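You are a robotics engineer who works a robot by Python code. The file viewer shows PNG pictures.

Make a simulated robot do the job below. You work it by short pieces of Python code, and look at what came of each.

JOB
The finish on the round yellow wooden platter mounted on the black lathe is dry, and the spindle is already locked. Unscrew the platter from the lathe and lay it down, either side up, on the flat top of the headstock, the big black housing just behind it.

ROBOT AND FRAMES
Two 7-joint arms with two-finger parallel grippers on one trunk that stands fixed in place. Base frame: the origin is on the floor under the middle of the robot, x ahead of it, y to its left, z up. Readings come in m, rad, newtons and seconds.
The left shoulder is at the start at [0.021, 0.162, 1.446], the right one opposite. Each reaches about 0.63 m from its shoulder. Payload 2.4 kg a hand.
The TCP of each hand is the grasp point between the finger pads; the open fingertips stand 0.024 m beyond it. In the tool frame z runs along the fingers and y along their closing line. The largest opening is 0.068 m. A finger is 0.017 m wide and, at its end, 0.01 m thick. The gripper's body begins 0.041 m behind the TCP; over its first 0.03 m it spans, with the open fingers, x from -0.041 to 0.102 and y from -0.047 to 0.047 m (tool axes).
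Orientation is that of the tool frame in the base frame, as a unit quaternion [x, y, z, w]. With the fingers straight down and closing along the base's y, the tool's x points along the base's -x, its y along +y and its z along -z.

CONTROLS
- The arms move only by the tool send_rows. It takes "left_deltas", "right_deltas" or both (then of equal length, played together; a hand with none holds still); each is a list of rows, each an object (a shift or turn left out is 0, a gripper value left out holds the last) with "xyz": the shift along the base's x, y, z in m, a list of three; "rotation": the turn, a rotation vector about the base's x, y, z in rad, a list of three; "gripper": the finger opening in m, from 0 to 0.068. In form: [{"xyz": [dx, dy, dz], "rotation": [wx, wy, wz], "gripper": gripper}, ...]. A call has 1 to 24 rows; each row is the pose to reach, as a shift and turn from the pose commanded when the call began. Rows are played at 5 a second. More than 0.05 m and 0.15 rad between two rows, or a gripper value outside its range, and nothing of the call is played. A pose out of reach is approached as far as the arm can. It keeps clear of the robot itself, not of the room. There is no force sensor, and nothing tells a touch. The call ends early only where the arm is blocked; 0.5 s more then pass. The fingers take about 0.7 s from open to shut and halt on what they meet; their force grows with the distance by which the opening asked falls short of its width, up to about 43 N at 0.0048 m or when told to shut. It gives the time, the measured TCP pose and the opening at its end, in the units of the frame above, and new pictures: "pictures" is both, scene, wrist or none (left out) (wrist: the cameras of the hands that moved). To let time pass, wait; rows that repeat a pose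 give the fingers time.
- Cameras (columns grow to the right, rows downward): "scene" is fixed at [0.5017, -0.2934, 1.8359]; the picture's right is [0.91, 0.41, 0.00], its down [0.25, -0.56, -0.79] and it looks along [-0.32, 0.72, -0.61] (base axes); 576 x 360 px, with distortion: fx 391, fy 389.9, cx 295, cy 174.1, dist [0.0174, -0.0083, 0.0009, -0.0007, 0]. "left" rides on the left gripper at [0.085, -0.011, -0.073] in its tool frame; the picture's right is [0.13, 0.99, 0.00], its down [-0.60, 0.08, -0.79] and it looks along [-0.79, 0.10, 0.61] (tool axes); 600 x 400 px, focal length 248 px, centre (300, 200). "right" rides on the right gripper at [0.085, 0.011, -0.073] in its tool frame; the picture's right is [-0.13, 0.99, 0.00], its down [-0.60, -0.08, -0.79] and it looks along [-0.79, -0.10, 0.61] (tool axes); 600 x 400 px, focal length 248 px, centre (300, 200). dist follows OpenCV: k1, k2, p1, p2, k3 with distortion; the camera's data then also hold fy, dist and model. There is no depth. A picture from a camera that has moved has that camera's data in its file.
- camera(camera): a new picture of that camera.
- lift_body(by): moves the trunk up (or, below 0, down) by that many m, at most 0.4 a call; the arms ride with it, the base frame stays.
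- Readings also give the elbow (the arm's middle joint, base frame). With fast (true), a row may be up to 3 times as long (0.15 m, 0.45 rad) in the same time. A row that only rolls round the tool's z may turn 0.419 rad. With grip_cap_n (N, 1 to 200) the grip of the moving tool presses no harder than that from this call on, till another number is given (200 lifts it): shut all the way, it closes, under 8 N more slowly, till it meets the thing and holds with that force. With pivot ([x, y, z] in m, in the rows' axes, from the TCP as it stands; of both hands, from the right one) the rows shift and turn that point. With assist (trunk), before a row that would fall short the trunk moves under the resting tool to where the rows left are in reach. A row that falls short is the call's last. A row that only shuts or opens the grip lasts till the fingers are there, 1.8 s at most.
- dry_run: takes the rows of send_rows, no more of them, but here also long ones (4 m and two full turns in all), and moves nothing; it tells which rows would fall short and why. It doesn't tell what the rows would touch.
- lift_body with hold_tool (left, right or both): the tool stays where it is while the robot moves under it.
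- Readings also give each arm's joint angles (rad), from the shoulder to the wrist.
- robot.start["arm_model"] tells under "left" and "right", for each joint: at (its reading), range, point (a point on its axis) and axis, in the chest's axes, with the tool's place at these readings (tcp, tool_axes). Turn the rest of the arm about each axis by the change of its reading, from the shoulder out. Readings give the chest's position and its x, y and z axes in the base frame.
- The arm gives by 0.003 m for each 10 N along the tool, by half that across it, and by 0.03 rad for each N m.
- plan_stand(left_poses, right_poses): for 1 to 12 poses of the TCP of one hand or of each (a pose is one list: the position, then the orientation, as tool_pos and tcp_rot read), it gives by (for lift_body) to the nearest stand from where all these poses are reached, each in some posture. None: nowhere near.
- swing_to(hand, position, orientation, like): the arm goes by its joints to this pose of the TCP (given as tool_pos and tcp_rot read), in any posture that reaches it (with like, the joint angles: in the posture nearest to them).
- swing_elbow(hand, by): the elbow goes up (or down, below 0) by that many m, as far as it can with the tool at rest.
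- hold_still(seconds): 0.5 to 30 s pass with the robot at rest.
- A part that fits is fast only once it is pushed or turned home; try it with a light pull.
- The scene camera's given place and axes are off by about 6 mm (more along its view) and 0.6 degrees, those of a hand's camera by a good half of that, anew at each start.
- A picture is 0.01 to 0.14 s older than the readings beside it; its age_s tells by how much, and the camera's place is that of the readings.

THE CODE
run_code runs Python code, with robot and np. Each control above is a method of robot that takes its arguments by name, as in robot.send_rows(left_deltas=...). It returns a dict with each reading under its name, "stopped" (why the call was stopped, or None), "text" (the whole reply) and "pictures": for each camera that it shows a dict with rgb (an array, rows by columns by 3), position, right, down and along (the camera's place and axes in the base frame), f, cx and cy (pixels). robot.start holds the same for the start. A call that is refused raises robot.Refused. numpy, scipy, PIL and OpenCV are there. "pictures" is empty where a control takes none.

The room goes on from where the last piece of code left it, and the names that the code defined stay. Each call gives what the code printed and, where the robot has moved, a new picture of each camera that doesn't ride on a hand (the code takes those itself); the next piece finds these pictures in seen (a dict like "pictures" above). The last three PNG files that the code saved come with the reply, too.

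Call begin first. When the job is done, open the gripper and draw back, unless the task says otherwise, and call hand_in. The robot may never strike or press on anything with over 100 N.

Request:
begin()

```text
The code runs in /workdir/runs/start0.
time: 0.0
left_tool_pos: [0.2713, 0.3811, 1.5734]
left_tcp_rot: [0.001, 1.0, 0.0, 0.001]
left_finger_gap: 0.0678
left_joint angles: [2.475, 0.094, 1.609, 0.874, 0.757, 2.005, 1.998]
left_elbow: [0.173, 0.2128, 1.6298]
right_tool_pos: [0.2756, 0.0286, 1.5628]
right_tcp_rot: [-0.001, 1.0, -0.001, 0.0]
right_finger_gap: 0.0681
right_joint angles: [2.384, 0.058, -1.491, 1.082, -0.86, 2.007, -1.92]
right_elbow: [0.1862, -0.152, 1.6217]
trunk travel left (down, up): [-0.658, 0.191]
chest position: [0.0061, 0.0025, 1.4454]
chest axes: [[1.0, 0.0, -0.009], [0.0, 1.0, -0.0018], [0.009, 0.0018, 1.0]]
at 0 s; pictures: scene
```

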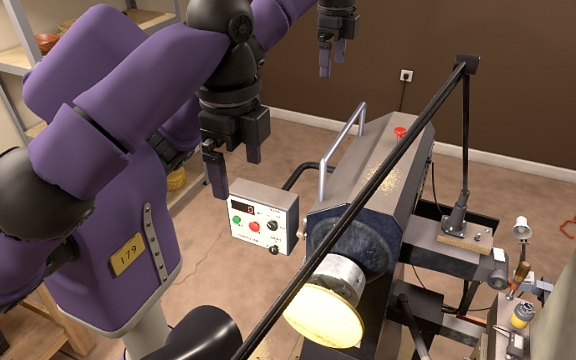

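```python
import numpy as np, json
from PIL import Image
print({k:v for k,v in robot.start.items() if k not in('pictures','text')})
def save(p,name,s=2):
    im=Image.fromarray(p['rgb'].astype(np.uint8)); im=im.resize((im.width*s,im.height*s),Image.LANCZOS); im.save(name)
P={}
for c in ['scene','left','right']:
    r=robot.camera(camera=c)
    p=r['pictures'][c]; P[c]=p
    print(c,{k:v for k,v in p.items() if k!='rgb'})
    save(p,c+'.png',3 if c=='scene' else 2)
```

```text
{'stopped': None, 'time': 0.0, 'left_tool_pos': [0.2713, 0.3811, 1.5734], 'left_tcp_rot': [0.001, 1.0, 0.0, 0.001], 'left_finger_gap': 0.0678, 'left_joint angles': [2.475, 0.094, 1.609, 0.874, 0.757, 2.005, 1.998], 'left_elbow': [0.173, 0.2128, 1.6298], 'right_tool_pos': [0.2756, 0.0286, 1.5628], 'right_tcp_rot': [-0.001, 1.0, -0.001, 0.0], 'right_finger_gap': 0.0681, 'right_joint angles': [2.384, 0.058, -1.491, 1.082, -0.86, 2.007, -1.92], 'right_elbow': [0.1862, -0.152, 1.6217], 'trunk travel left (down, up)': [-0.658, 0.191], 'chest position': [0.0061, 0.0025, 1.4454], 'chest axes': [[1.0, 0.0, -0.009], [0.0, 1.0, -0.0018], [0.009, 0.0018, 1.0]], 'arm_model': {'left': {'at': [2.474, 0.0946, 1.60867, 0.87458, 0.7573, 2.00626, 1.99875], 'range': [[-1.15192, 2.96706], [-0.40143, 2.56563], [-2.56563, 2.56563], [0.03491, 2.51327], [-2.86234, 2.86234], [-2.00713, 2.00713], [-3.00197, 3.00197]], 'point': [[0.0145, 0.0986, 0.0005], [0.0145, 0.1597, 0.0006], [0.0585, 0.1664, 0.0569], [0.1604, 0.208, 0.1857], [0.1995, 0.2513, 0.2334], [0.2553, 0.3749, 0.2979], [0.256, 0.3751, 0.2429]], 'axis': [[0.0, -1.0, -0.0018], [-0.7877, -0.0011, 0.616], [-0.6133, -0.0931, -0.7843], [-0.7893, 0.0366, 0.6129], [-0.3716, -0.8231, -0.4294], [-0.9094, 0.4159, -0.0103], [-0.0129, -0.0034, 0.9999]], 'slides': [False, False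, False, False, False, False, False], 'tcp': [0.2574, 0.3755, 0.1319], 'tool_axes': [[-0.9999, 0.001, -0.0129], [0.0009, 1.0, 0.0034], [0.0129, 0.0034, -0.9999]]}, 'right': {'at': [2.38412, 0.05794, -1.49103, 1.08158, -0.86115, 2.00678, -1.91969], 'range': [[-1.15192, 2.96706], [-0.40143, 2.56563], [-2.56563, 2.56563], [0.03491, 2.51327], [-2.86234, 2.86234], [-2.00713, 2.00713], [-3.00197, 3.00197]], 'point': [[0.0145, -0.1036, 0.0001], [0.0145, -0.1648, 0.0], [0.0635, -0.169, 0.0523], [0.1774, -0.1529, 0.1767], [0.2149, -0.1064, 0.2227], [0.2606, 0.0213, 0.2871], [0.2613, 0.0215, 0.2321]], 'axis': [[0.0, -1.0, -0.0018], [0.7293, 0.0012, -0.6842], [0.6831, -0.0591, 0.7279], [-0.7301, -0.0808, 0.6786], [0.3045, 0.8505, 0.429], [-0.9398, 0.3417, -0.0103], [0.0122, 0.0035, -0.9999]], 'slides': [False, False, False, False, False, False, False], 'tcp': [0.2627, 0.0219, 0.1211], 'tool_axes': [[-0.9999, -0.0002, -0.0122], [-0.0003, 1.0, 0.0034], [0.0122, 0.0035, -0.9999]]}}}
scene {'position': array([ 0.5017, -0.2934,  1.8359]), 'right': array([0.9134, 0.4071, 0.    ]), 'down': array([ 0.2495, -0.5598, -0.7902]), 'along': array([-0.3217,  0.7217, -0.6129]), 'f': 391.0, 'cx': 295.0, 'cy': 174.1, 'fy': 389.9, 'dist': array([ 0.0174, -0.0083,  0.0009, -0.0007,  0.    ]), 'model': 'radial', 'age_s': 0.122}
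left {'position': array([0.1864, 0.37  , 1.6449]), 'right': array([-0.1284,  0.9917, -0.0011]), 'down': array([0.6038, 0.0791, 0.7932]), 'along': array([ 0.7867,  0.101 , -0.6089]), 'f': 248.5, 'cx': 300.0, 'cy': 200.0, 'age_s': 0.033}
right {'position': array([0.1899, 0.0391, 1.6363]), 'right': array([1.302e-01, 9.914e-01, 1.000e-04]), 'down': array([ 0.6041, -0.0794,  0.7929]), 'along': array([ 0.7862, -0.1031, -0.6093]), 'f': 248.5, 'cx': 300.0, 'cy': 200.0, 'age_s': 0.042}
at 0 s; pictures: scene.png, left.png, right.png
```

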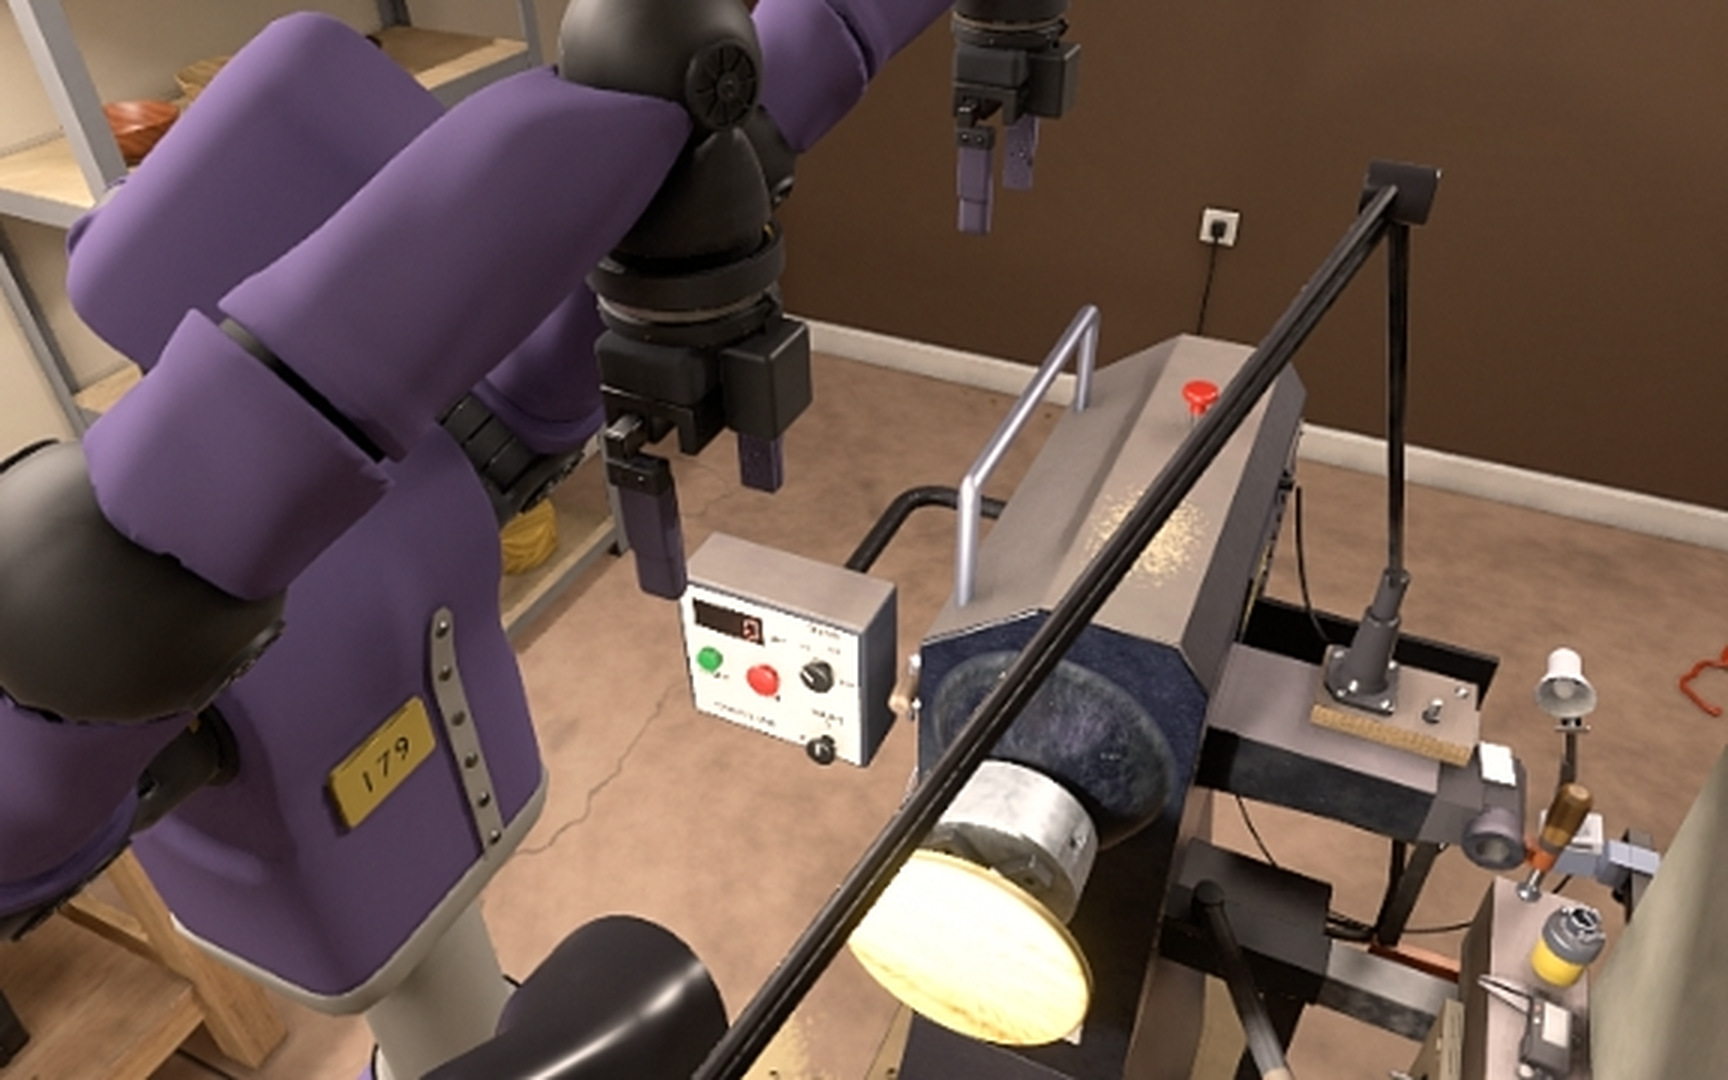

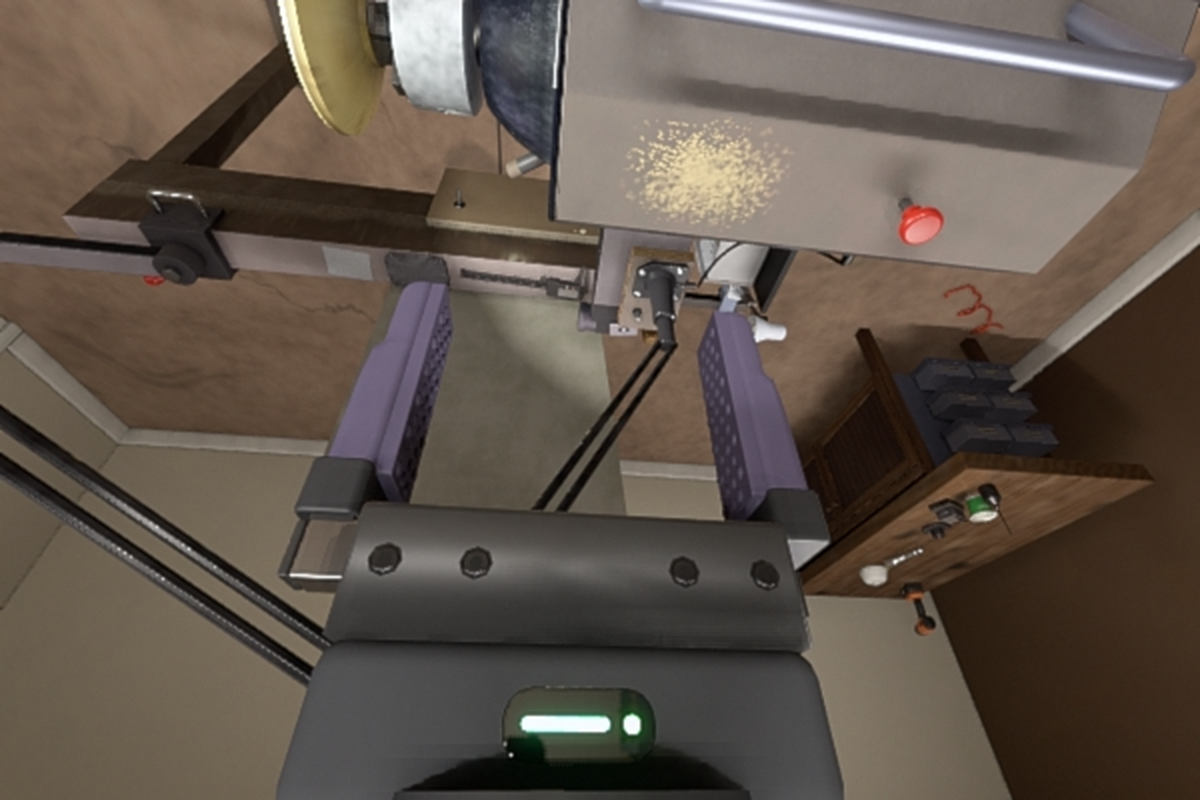

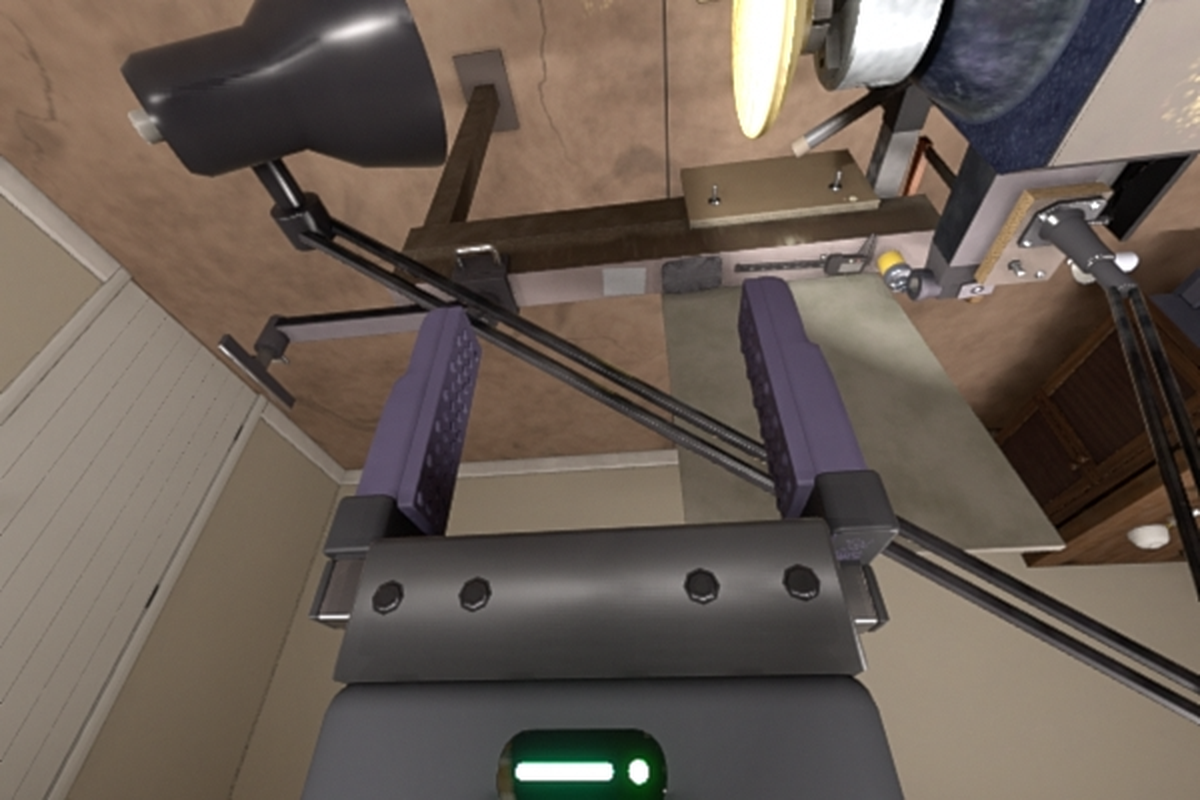

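```python
import cv2
from scipy.spatial.transform import Rotation as R
from scipy.optimize import least_squares
np.set_printoptions(precision=4,suppress=True)
def ray(p,u,v,s=1):
    u=(u+.5)/s-.5; v=(v+.5)/s-.5
    fy=p.get('fy',p['f'])
    if 'dist' in p and p['dist'] is not None:
        K=np.array([[p['f'],0,p['cx']],[0,fy,p['cy']],[0,0,1.]])
        x,y=cv2.undistortPoints(np.array([[[u,v]]],float),K,np.array(p['dist'],float))[0,0]
    else: x,y=(u-p['cx'])/p['f'],(v-p['cy'])/fy
    d=x*np.array(p['right'])+y*np.array(p['down'])+np.array(p['along'])
    return np.array(p['position'],float),d/np.linalg.norm(d)
def proj(p,X,s=1):
    X=np.atleast_2d(X)-np.array(p['position'])
    z=X@np.array(p['along']); x=X@np.array(p['right'])/z; y=X@np.array(p['down'])/z
    if 'dist' in p and p['dist'] is not None:
        k1,k2,p1,p2,k3=p['dist']; r2=x*x+y*y; c=1+k1*r2+k2*r2*r2+k3*r2**3
        x,y=x*c+2*p1*x*y+p2*(r2+2*x*x), y*c+p1*(r2+2*y*y)+2*p2*x*y
    uv=np.c_[x*p['f']+p['cx'],y*p.get('fy',p['f'])+p['cy']]
    return (uv+.5)*s-.5
def tri(*rays):
    A=np.zeros((3,3));b=np.zeros(3)
    for o,d in rays:
        M=np.eye(3)-np.outer(d,d);A+=M;b+=M@o
    X=np.linalg.solve(A,b)
    return X,[round(float(np.linalg.norm(np.cross(X-o,d))),4) for o,d in rays]
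def onz(r,z,ax=2):
    o,d=r; return o+d*(z-o[ax])/d[ax]
S,L,Rr=P['scene'],P['left'],P['right']
print('red',tri(ray(S,1200,391,3),ray(L,921,225,2)))
print('dust',tri(ray(S,1145,535,3),ray(L,707,172,2)))
print('corner front far',tri(ray(S,1180,647,3),ray(L,556,219,2),ray(Rr,1050,165,2)))
print('corner rear far',tri(ray(S,1262,347,3),ray(L,1036,272,2)))
print('corner rear near',tri(ray(S,1183,335,3),ray(L,1138,168,2)))
print('lamp base top',tri(ray(S,1397,575,3),ray(L,667,345,2),ray(Rr,1123,290,2)))
print('rail rear top',tri(ray(S,1090,312,3),ray(L,1180,72,2)))
print('rail front top',tri(ray(S,968,485,3),ray(L,650,0,2)))
```

```text
red (array([0.3891, 0.6648, 1.2756]), [0.001, 0.001])
dust (array([0.3883, 0.4861, 1.2359]), [0.0004, 0.0004])
corner front far (array([0.4419, 0.3655, 1.2415]), [0.0049, 0.0044, 0.0079])
corner rear far (array([0.4257, 0.8105, 1.2598]), [0.006, 0.006])
corner rear near (array([0.3394, 0.8474, 1.2314]), [0.0012, 0.0012])
lamp base top (array([0.5772, 0.4985, 1.2535]), [0.0043, 0.0036, 0.0069])
rail rear top (array([0.2603, 0.7466, 1.2894]), [0.0009, 0.0009])
rail front top (array([0.2625, 0.4058, 1.3035]), [0.0028, 0.0028])
at 0 s; pictures: none, as the robot has not moved
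```

```python
def crop(p,box,name,s=6):
    im=Image.fromarray(p['rgb'].astype(np.uint8)).crop(box); im=im.resize((im.width*s,im.height*s),Image.BICUBIC); im.save(name)
crop(S,(260,220,420,360),'a.png',7)
crop(L,(120,0,300,110),'b.png',7)
crop(Rr,(340,0,560,120),'c.png',6)
```

```text
at 0 s; pictures: a.png, b.png, c.png
```

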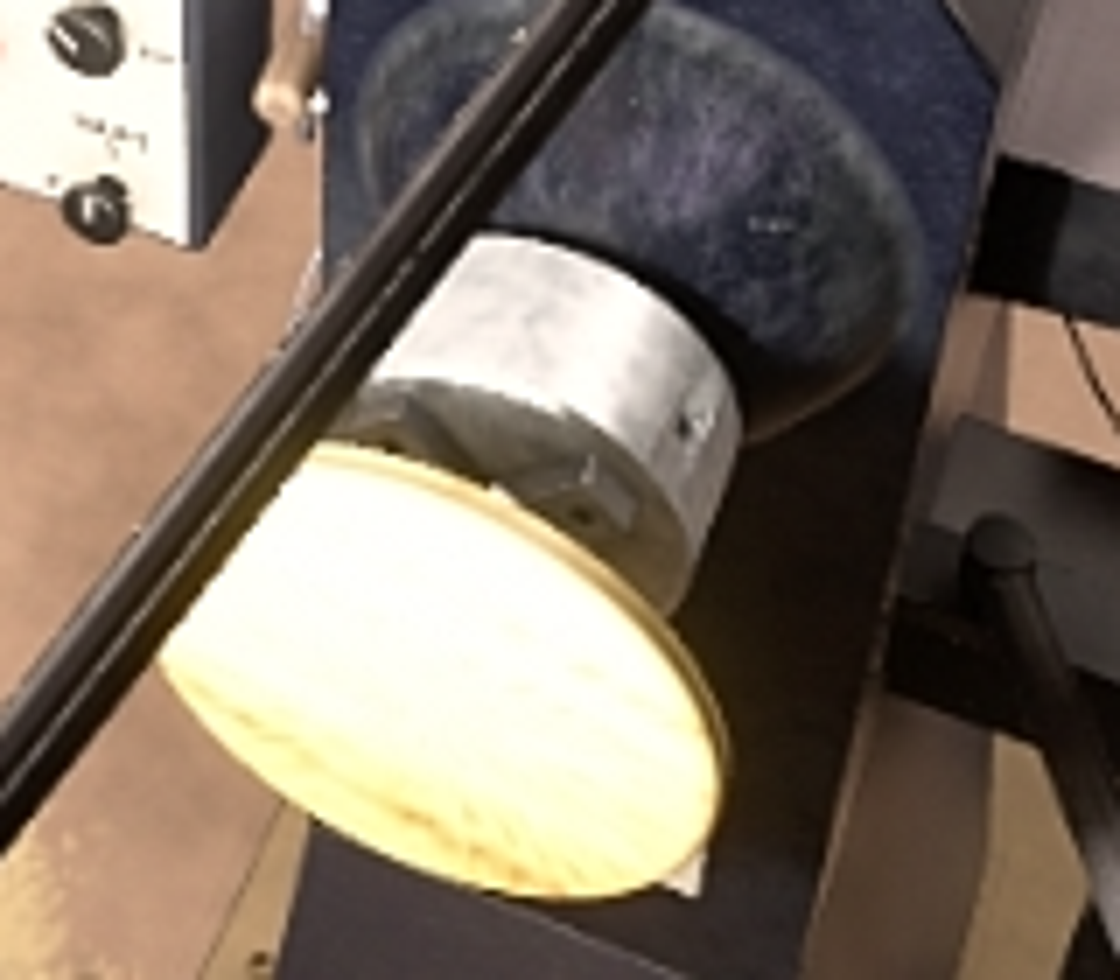

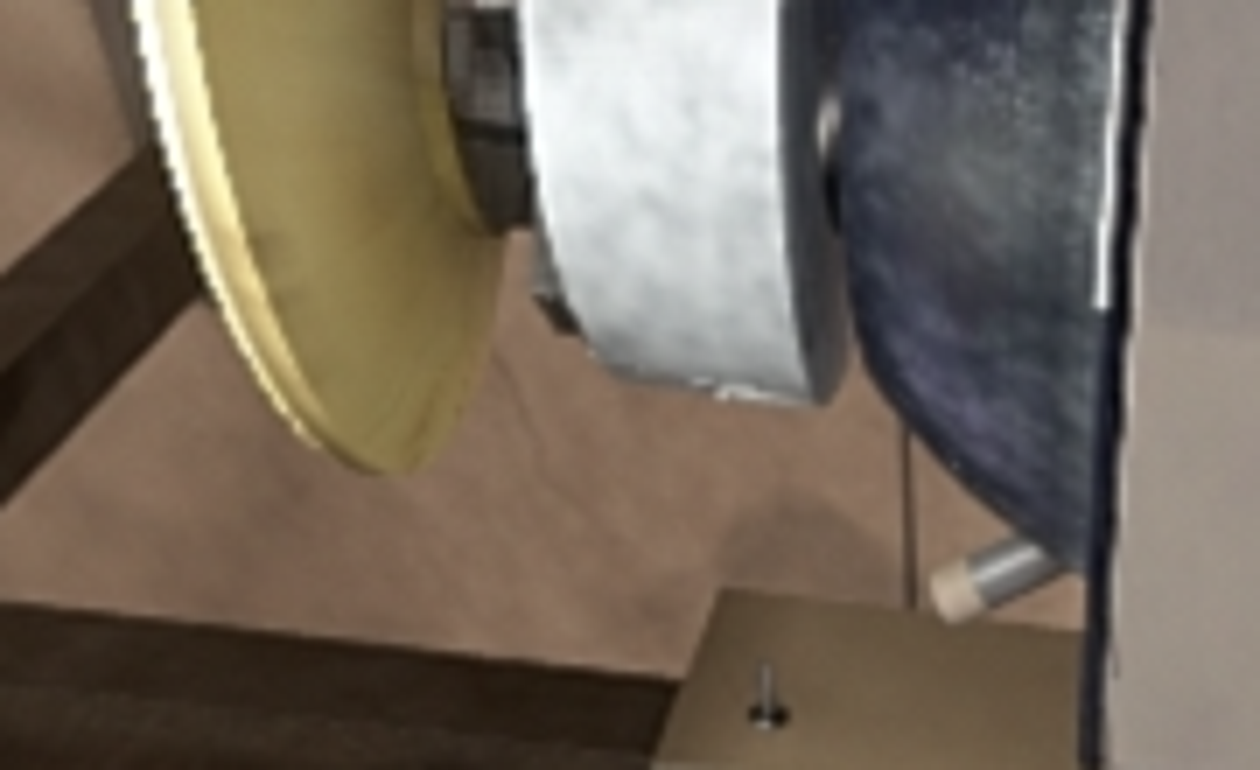

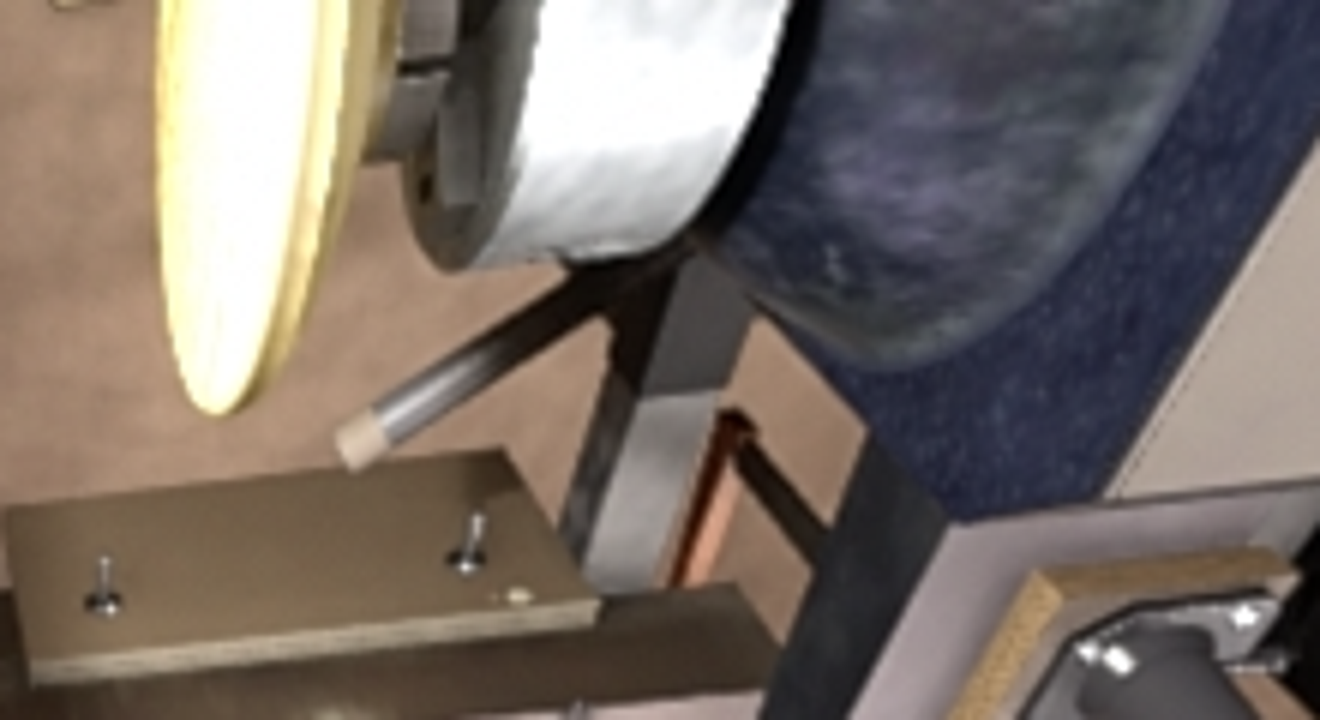

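```python
def cp(pts,box,s): return [((u+.5)/s-.5+box[0],(v+.5)/s-.5+box[1]) for u,v in pts]
sp=cp([(160,660),(215,745),(290,805),(400,865),(500,893),(570,900),(660,880),(710,830),(722,770),(700,700),(650,630),(560,550),(460,492),(380,462),(320,455)],(260,220),7)
rp=cp([(158,0),(156,150),(163,280),(185,380),(220,417),(255,380),(285,290),(308,160),(322,0)],(340,0),6)
lp=cp([(135,0),(150,110),(185,230),(240,345),(300,435)],(120,0),7)
def circ(c,n,r,N=720):
    n=n/np.linalg.norm(n); a=np.cross(n,[0,0,1.]) if abs(n[2])<.9 else np.cross(n,[1.,0,0]); a/=np.linalg.norm(a); b=np.cross(n,a)
    t=np.linspace(0,2*np.pi,N)
    return c+r*(np.outer(np.cos(t),a)+np.outer(np.sin(t),b))
def dist2(p,pts,C):
    uv=proj(p,C); out=[]
    for q in pts:
        a=uv[:-1];b=uv[1:];ab=b-a;t=np.clip(((np.array(q)-a)*ab).sum(1)/np.maximum((ab*ab).sum(1),1e-12),0,1)
        out.append(np.min(np.linalg.norm(a+ab*t[:,None]-q,axis=1)))
    return out
def res(x):
    C=circ(x[:3],np.array([x[4],-1,x[5]]),x[3])
    return np.r_[dist2(S,sp,C),dist2(Rr,rp,C),dist2(L,lp,C)]
o=least_squares(res,[0.37,0.17,1.12,0.08,0,0]);print(o.x,o.fun)
print('lamp joint', tri(ray(S,700,1075,3),ray(Rr,305,222,2)))
print('lamp elbow dir', ray(S,1400,195,3))
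print('lever end',tri(ray(L,512,170,2),ray(Rr,798,149,2)))
print('toolrest screw',tri(ray(L,459,203,2),ray(Rr,714,201,2)))
```

```text
[ 0.3482  0.1541  1.0955  0.1053 -0.0287 -0.016 ] [2.6903 0.3634 1.018  1.5136 1.1614 0.9492 0.0694 0.7342 0.3791 0.2321
 0.4195 0.8179 1.5133 2.2901 3.9128 0.2994 0.4255 1.1814 2.9265 1.0979
 1.9384 2.93   2.9682 2.338  0.078  1.4511 1.6869 0.9673 1.1264]
lamp joint (array([ 0.3335, -0.1275,  1.3979]), [0.0163, 0.0163])
lamp elbow dir (array([ 0.5017, -0.2934,  1.8359]), array([ 0.0068,  0.9376, -0.3475]))
lever end (array([0.5878, 0.2837, 0.8929]), [0.0056, 0.0056])
toolrest screw (array([0.7075, 0.1781, 0.8094]), [0.0055, 0.0055])
at 0 s; pictures: none, as the robot has not moved
```

```python
def plane(p,a,b,s):
    o,d1=ray(p,*a,s);_,d2=ray(p,*b,s);n=np.cross(d1,d2);n/=np.linalg.norm(n);return n,n@o
def hit(r,pl):
    o,d=r;n,c=pl;return o+d*(c-n@o)/(n@d)
plS=plane(S,(1395,190),(715,1075),3); plR=plane(Rr,(315,228),(1200,705),2); plL=plane(L,(0,430),(320,660),2)
print('elbow',hit(ray(S,1400,192,3),plR),hit(ray(S,1400,192,3),plL))
print('head joint',hit(ray(Rr,303,222,2),plS),hit(ray(Rr,303,222,2),plL))
for uv in [(1200,420),(1000,680),(800,950)]:
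    print(hit(ray(S,*uv,3),plR),hit(ray(S,*uv,3),plL))
# arm model
AM=robot.start['arm_model']
def fk_all(hand,q,chest=None,axes=None):
    m=AM[hand]; T=np.eye(4); pts=[]
    for i in range(7):
        p=np.array(m['point'][i]);a=np.array(m['axis'][i]);a=a/np.linalg.norm(a)
        pts.append(T[:3,:3]@p+T[:3,3])
        Ri=R.from_rotvec(a*(q[i]-m['at'][i])).as_matrix();Ti=np.eye(4);Ti[:3,:3]=Ri;Ti[:3,3]=p-Ri@p
        T=T@Ti
    tcp=T[:3,:3]@np.array(m['tcp'])+T[:3,3]; Rt=T[:3,:3]@np.array(m['tool_axes']).T
    C=np.array(robot.start['chest position'] if chest is None else chest); A=np.array(robot.start['chest axes'] if axes is None else axes).T
    return A@tcp+C, A@Rt, np.array(pts)@A.T+C
print(fk_all('left',robot.start['left_joint angles']))
print(fk_all('left',[0,0,0,0,0,0,0]))
```

```text
elbow [0.5056 0.3024 1.6165] [0.5056 0.3022 1.6166]
head joint [ 0.3349 -0.158   1.3724] [ 0.3407 -0.166   1.3618]
[0.4495 0.169  1.5505] [0.4488 0.1748 1.547 ]
[0.4038 0.0434 1.4832] [0.4023 0.0483 1.4781]
[ 0.3648 -0.0687  1.4218] [ 0.3629 -0.0656  1.4161]
(array([0.2648, 0.3782, 1.5747]), array([[-1.    ,  0.0025,  0.0052],
       [ 0.0026,  1.    ,  0.0036],
       [-0.0052,  0.0036, -1.    ]]), array([[0.0206, 0.1011, 1.4456],
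       [0.0206, 0.1622, 1.4456],
       [0.0651, 0.169 , 1.5015],
       [0.168 , 0.2107, 1.6294],
       [0.2075, 0.254 , 1.6768],
       [0.264 , 0.3776, 1.7407],
       [0.2642, 0.3778, 1.6857]]))
(array([0.0172, 0.1623, 0.8196]), array([[-1.    , -0.    , -0.0053],
       [ 0.    ,  1.    ,  0.0001],
       [ 0.0053,  0.0001, -1.    ]]), array([[0.0206, 0.1011, 1.4456],
       [0.0206, 0.1622, 1.4456],
       [0.0202, 0.1622, 1.3738],
       [0.0455, 0.1622, 1.2063],
       [0.019 , 0.1623, 1.1358],
       [0.0182, 0.1623, 0.9856],
       [0.0179, 0.1623, 0.9306]]))
at 0 s; pictures: none, as the robot has not moved
```

```python
CMD={h:[np.array(robot.start[h+'_tool_pos']),R.from_quat(robot.start[h+'_tcp_rot'])] for h in('left','right')}
LAST=dict(robot.start)
R0=R.from_quat([0,1,0,0])
def meas(h,r=None):
    r=r or LAST; return np.array(r[h+'_tool_pos']),R.from_quat(r[h+'_tcp_rot'])
def sync(h): CMD[h]=list(meas(h))
def mkrows(h,poses,grip=None):
    p0,r0=CMD[h];rows=[]
    for p,r in poses:
        d={'xyz':[float(v) for v in p-p0],'rotation':[float(v) for v in (r*r0.inv()).as_rotvec()]}
        if grip is not None:d['gripper']=float(grip)
        rows.append(d)
    return rows
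def interp(a,b,dp=0.025,dr=0.1):
    rv=(b[1]*a[1].inv()).as_rotvec();n=int(max(1,np.ceil(np.linalg.norm(b[0]-a[0])/dp),np.ceil(np.linalg.norm(rv)/dr)))
    return [(a[0]+(b[0]-a[0])*t,R.from_rotvec(rv*t)*a[1]) for t in np.arange(1,n+1)/n]
def report(h,r):
    p,q=meas(h,r)
    print(f"t={r['time']} {h} pos",p,'err mm',np.round((p-CMD[h][0])*1000,1),'rot err',np.round((q*CMD[h][1].inv()).as_rotvec(),3),'gap',r[h+'_finger_gap'],'stop',r['stopped'])
def play(h,poses,grip=None,pic=None,quiet=False,**kw):
    global LAST
    for i in range(0,len(poses),24):
        ch=poses[i:i+24]
        a={h+'_deltas':mkrows(h,ch,grip)}
        if pic and i+24>=len(poses):a['pictures']=pic
        r=robot.send_rows(**a,**kw);LAST=r
        CMD[h]=[np.array(ch[-1][0]),ch[-1][1]]
        if r['stopped']:
            print('STOPPED',r['text']);return r
    if not quiet:report(h,r)
    return r
def goto(h,p,rot=None,grip=None,pic=None,dp=0.025,dr=0.1,**kw):
    rot=CMD[h][1] if rot is None else rot
    return play(h,interp(CMD[h],(np.array(p,float),rot),dp,dr),grip,pic,**kw)
def dry(h,poses):
    r=robot.dry_run(**{h+'_deltas':mkrows(h,poses)});print(r['text']);return r
def Ry(d):return R.from_rotvec([0,np.radians(d),0])
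def Rx(d):return R.from_rotvec([np.radians(d),0,0])
def Rz(d):return R.from_rotvec([0,0,np.radians(d)])
tgt=(np.array([0.28,0.24,1.38]),Ry(12)*R0)
r=dry('left',interp(CMD['left'],tgt))
```

```text
every row is in reach
at 0 s; pictures: scene
```

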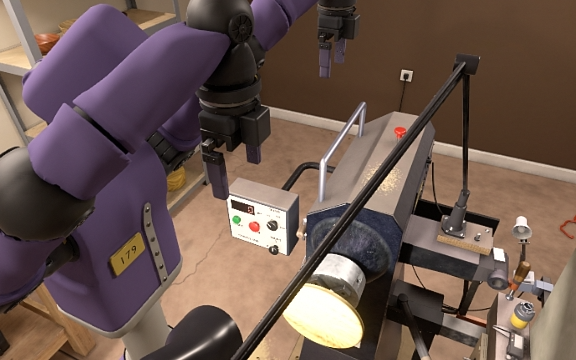

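```python
r=goto('left',*tgt,pic='wrist')
V=[]
def keep(r,c='left',name=None,s=2):
    p=r['pictures'][c];V.append(p);save(p,name or c+'.png',s);print('view',len(V)-1,p['position']);return p
keep(r);print(r['left_joint angles'],r['left_elbow'],r['chest position'])
```

```text
t=3.7 left pos [0.2787 0.2388 1.3789] err mm [-1.3 -1.2 -1.1] rot err [-0.     0.003 -0.   ] gap 0.0678 stop None
view 0 [0.2099 0.227  1.4673]
[2.637, -0.295, 2.548, 1.897, 0.443, 1.18, 2.435] [0.157, 0.1078, 1.6386] [0.0071, 0.0008, 1.4447]
at 4 s; pictures: scene, left.png
```

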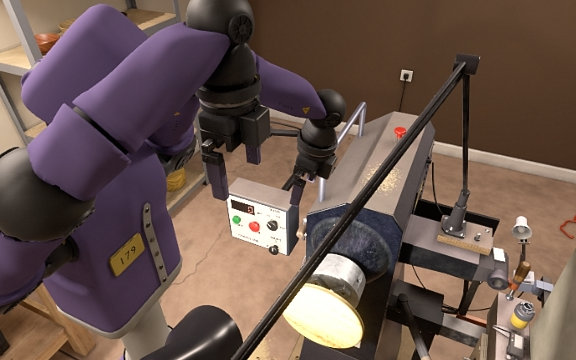

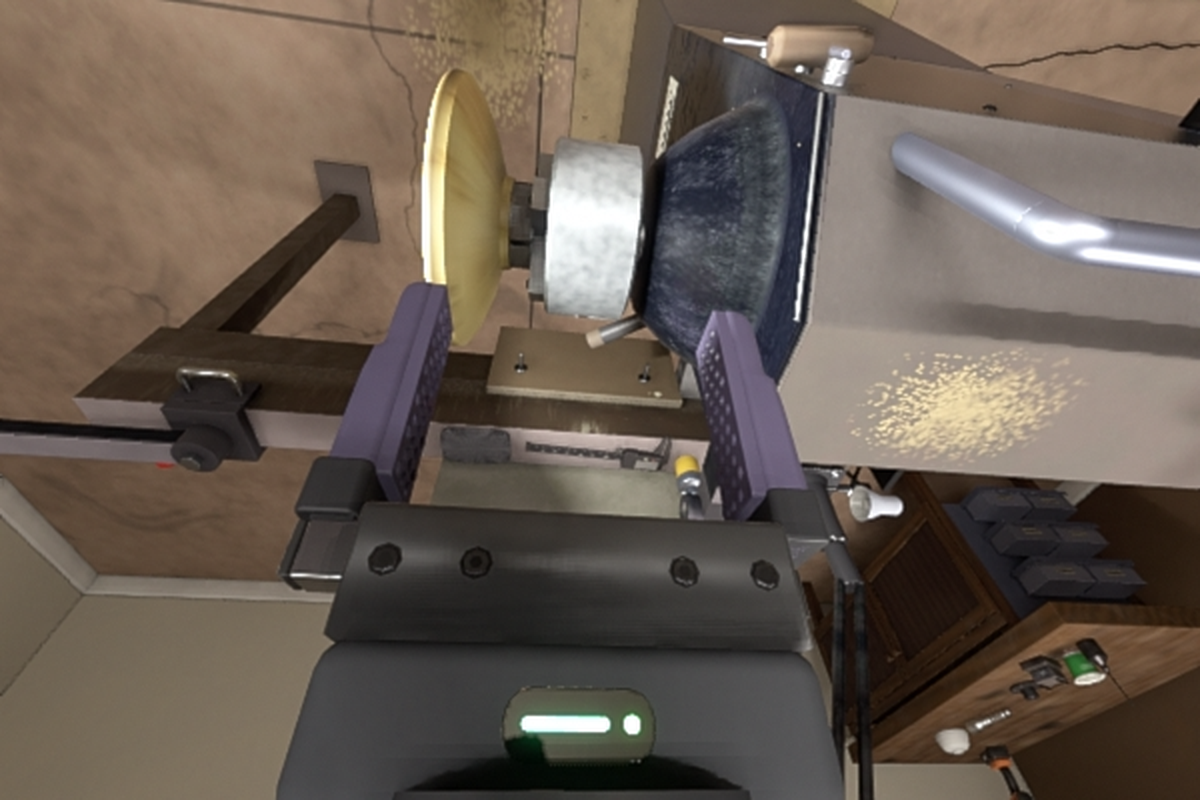

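```python
r=goto('right',[0.22,-0.14,1.56],pic='wrist');keep(r,'right');print(r['right_joint angles'],r['right_elbow'])
r=goto('left',[0.29,0.18,1.30],pic='wrist');keep(r);print(r['left_joint angles'],r['left_elbow'],r['chest position'])
```

```text
t=5.7 right pos [ 0.2203 -0.1448  1.5578] err mm [ 0.3 -4.8 -2.2] rot err [0.004 0.    0.   ] gap 0.0681 stop None
view 1 [ 0.1345 -0.1331  1.6313]
[2.634, 0.756, -1.7, 1.723, -0.675, 2.011, -2.014] [0.1172, -0.3052, 1.612]
t=7.2 left pos [0.2805 0.2163 1.3516] err mm [-9.5 36.3 51.6] rot err [ 0.002  0.003 -0.002] gap 0.0678 stop None
view 2 [0.2145 0.205  1.4392]
[2.555, -0.382, 2.559, 1.944, 0.579, 1.127, 2.398] [0.1626, 0.0842, 1.6229] [0.0074, -0.0004, 1.446]
at 7 s; pictures: scene, right.png, left.png
```

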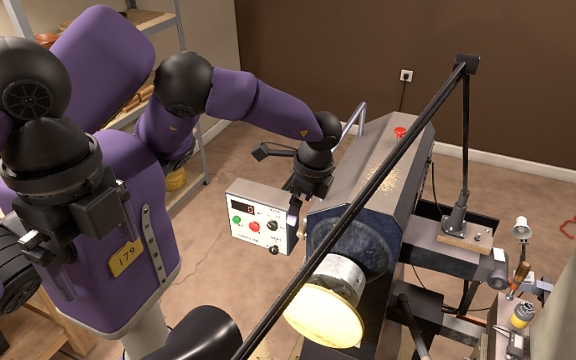

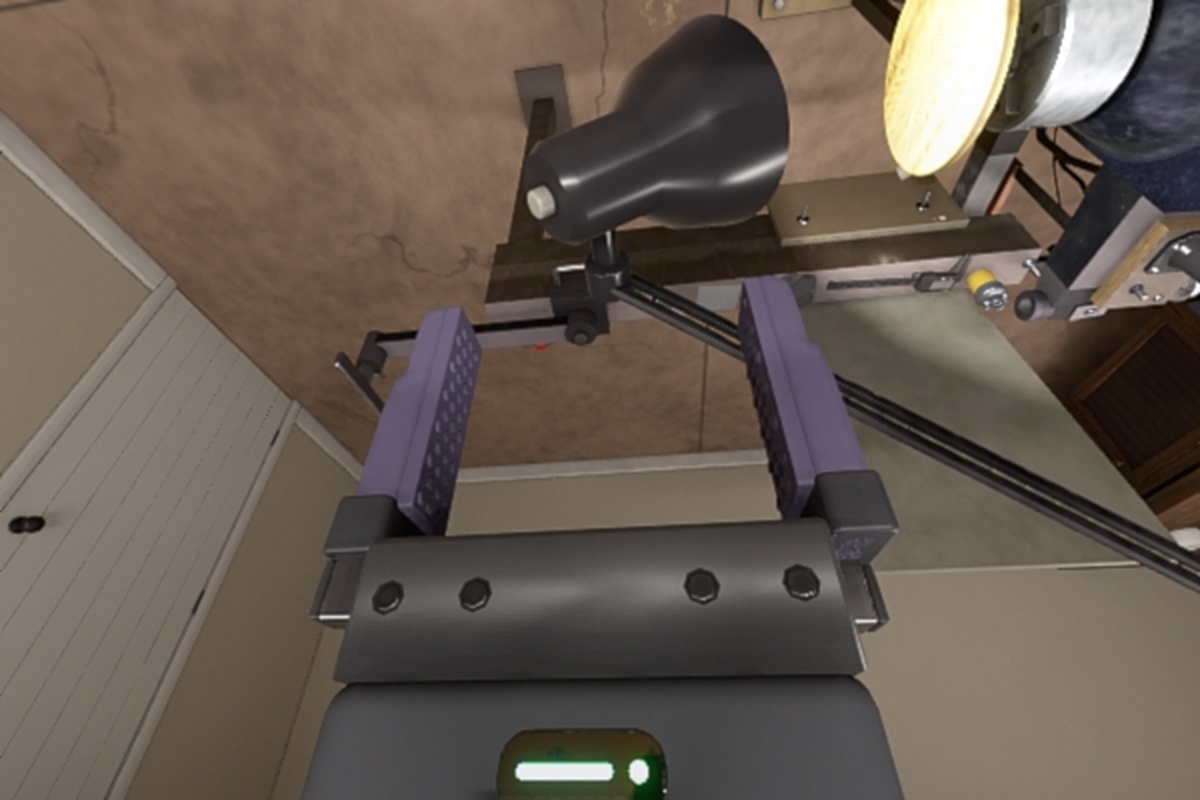

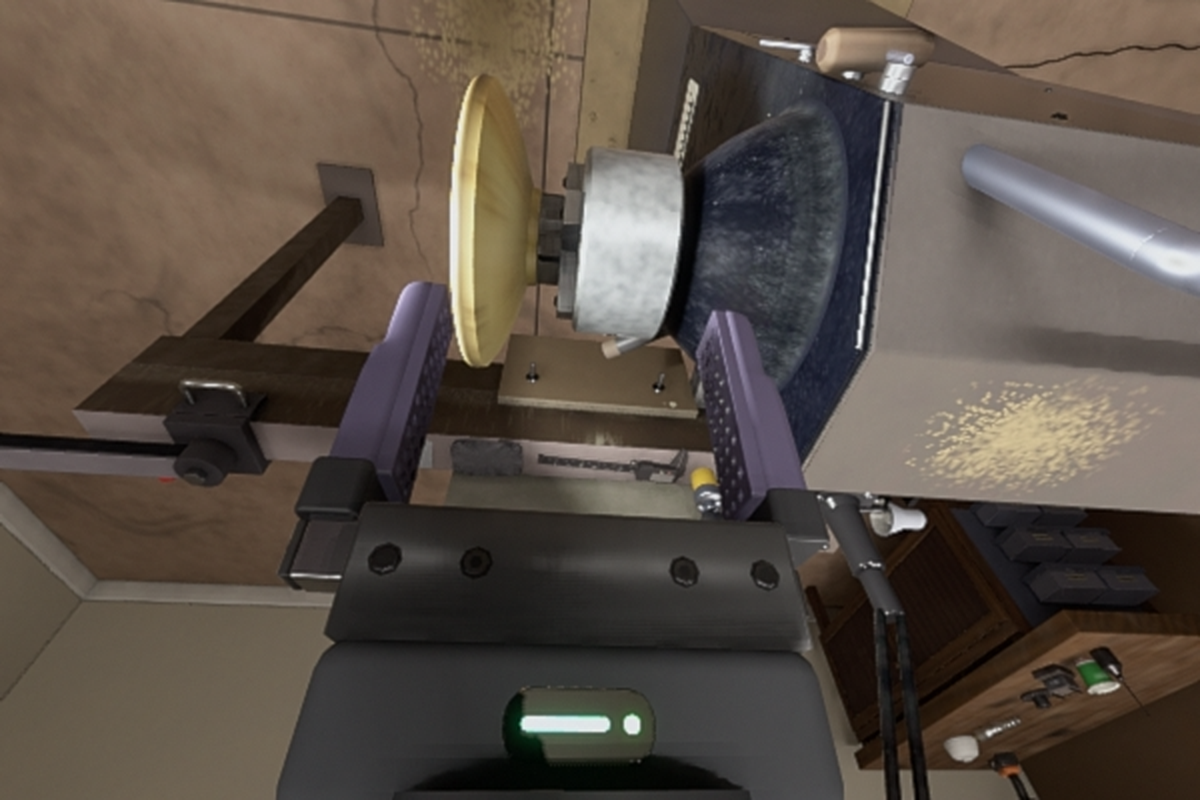

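```python
print(r['text'])
sync('left');sync('right')
lo={h:np.array(AM[h]['range'])[:,0] for h in AM};hi={h:np.array(AM[h]['range'])[:,1] for h in AM}
def ik(h,p,rot,q0,chest=None,axes=None,w=0.01,qref=None):
    Rm=rot.as_matrix();qref=q0 if qref is None else qref
    def f(q):
        t,M,_=fk_all(h,q,chest,axes)
        return np.r_[(t-p)*10,R.from_matrix(M@Rm.T).as_rotvec()*2,w*(q-qref)]
    o=least_squares(f,np.clip(q0,lo[h]+1e-3,hi[h]-1e-3),bounds=(lo[h],hi[h]),max_nfev=60)
    return o.x,np.linalg.norm(o.fun[:6])
print(fk_all('left',r['left_joint angles'],r['chest position'],r['chest axes'])[0])
# fit platter w/ better views
crop(V[0],(190,20,340,190),'a.png',6);crop(V[2],(205,25,355,195),'b.png',6);crop(V[1],(430,0,600,110),'c.png',6)
```

```text
time: 7.2
left_tool_pos: [0.2805, 0.2163, 1.3516]
left_tcp_rot: [0.001, 0.994, 0.001, -0.106]
left_finger_gap: 0.0678
left_joint angles: [2.555, -0.382, 2.559, 1.944, 0.579, 1.127, 2.398]
left_elbow: [0.1626, 0.0842, 1.6229]
left hand out of reach, approached as far as the arm can: row 2 (row 2: the arm would meet the robot's body; short by 0.007 m and 0.0 rad)
right_tool_pos: [0.2199, -0.143, 1.5584]
right_tcp_rot: [0.0, 1.0, 0.0, -0.001]
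right_finger_gap: 0.0681
right_joint angles: [2.634, 0.752, -1.698, 1.714, -0.675, 2.016, -2.016]
right_elbow: [0.1172, -0.3052, 1.612]
left joints allow a turn about the tool's z of: [5.411, 0.0]
trunk travel left (down, up): [-0.658, 0.191]
chest position: [0.0074, -0.0004, 1.446]
chest axes: [[1.0, 0.0, -0.0087], [0.0, 1.0, 0.0007], [0.0087, -0.0007, 1.0]]
[0.2775 0.2148 1.354 ]
at 7 s; pictures: a.png, b.png, c.png
```

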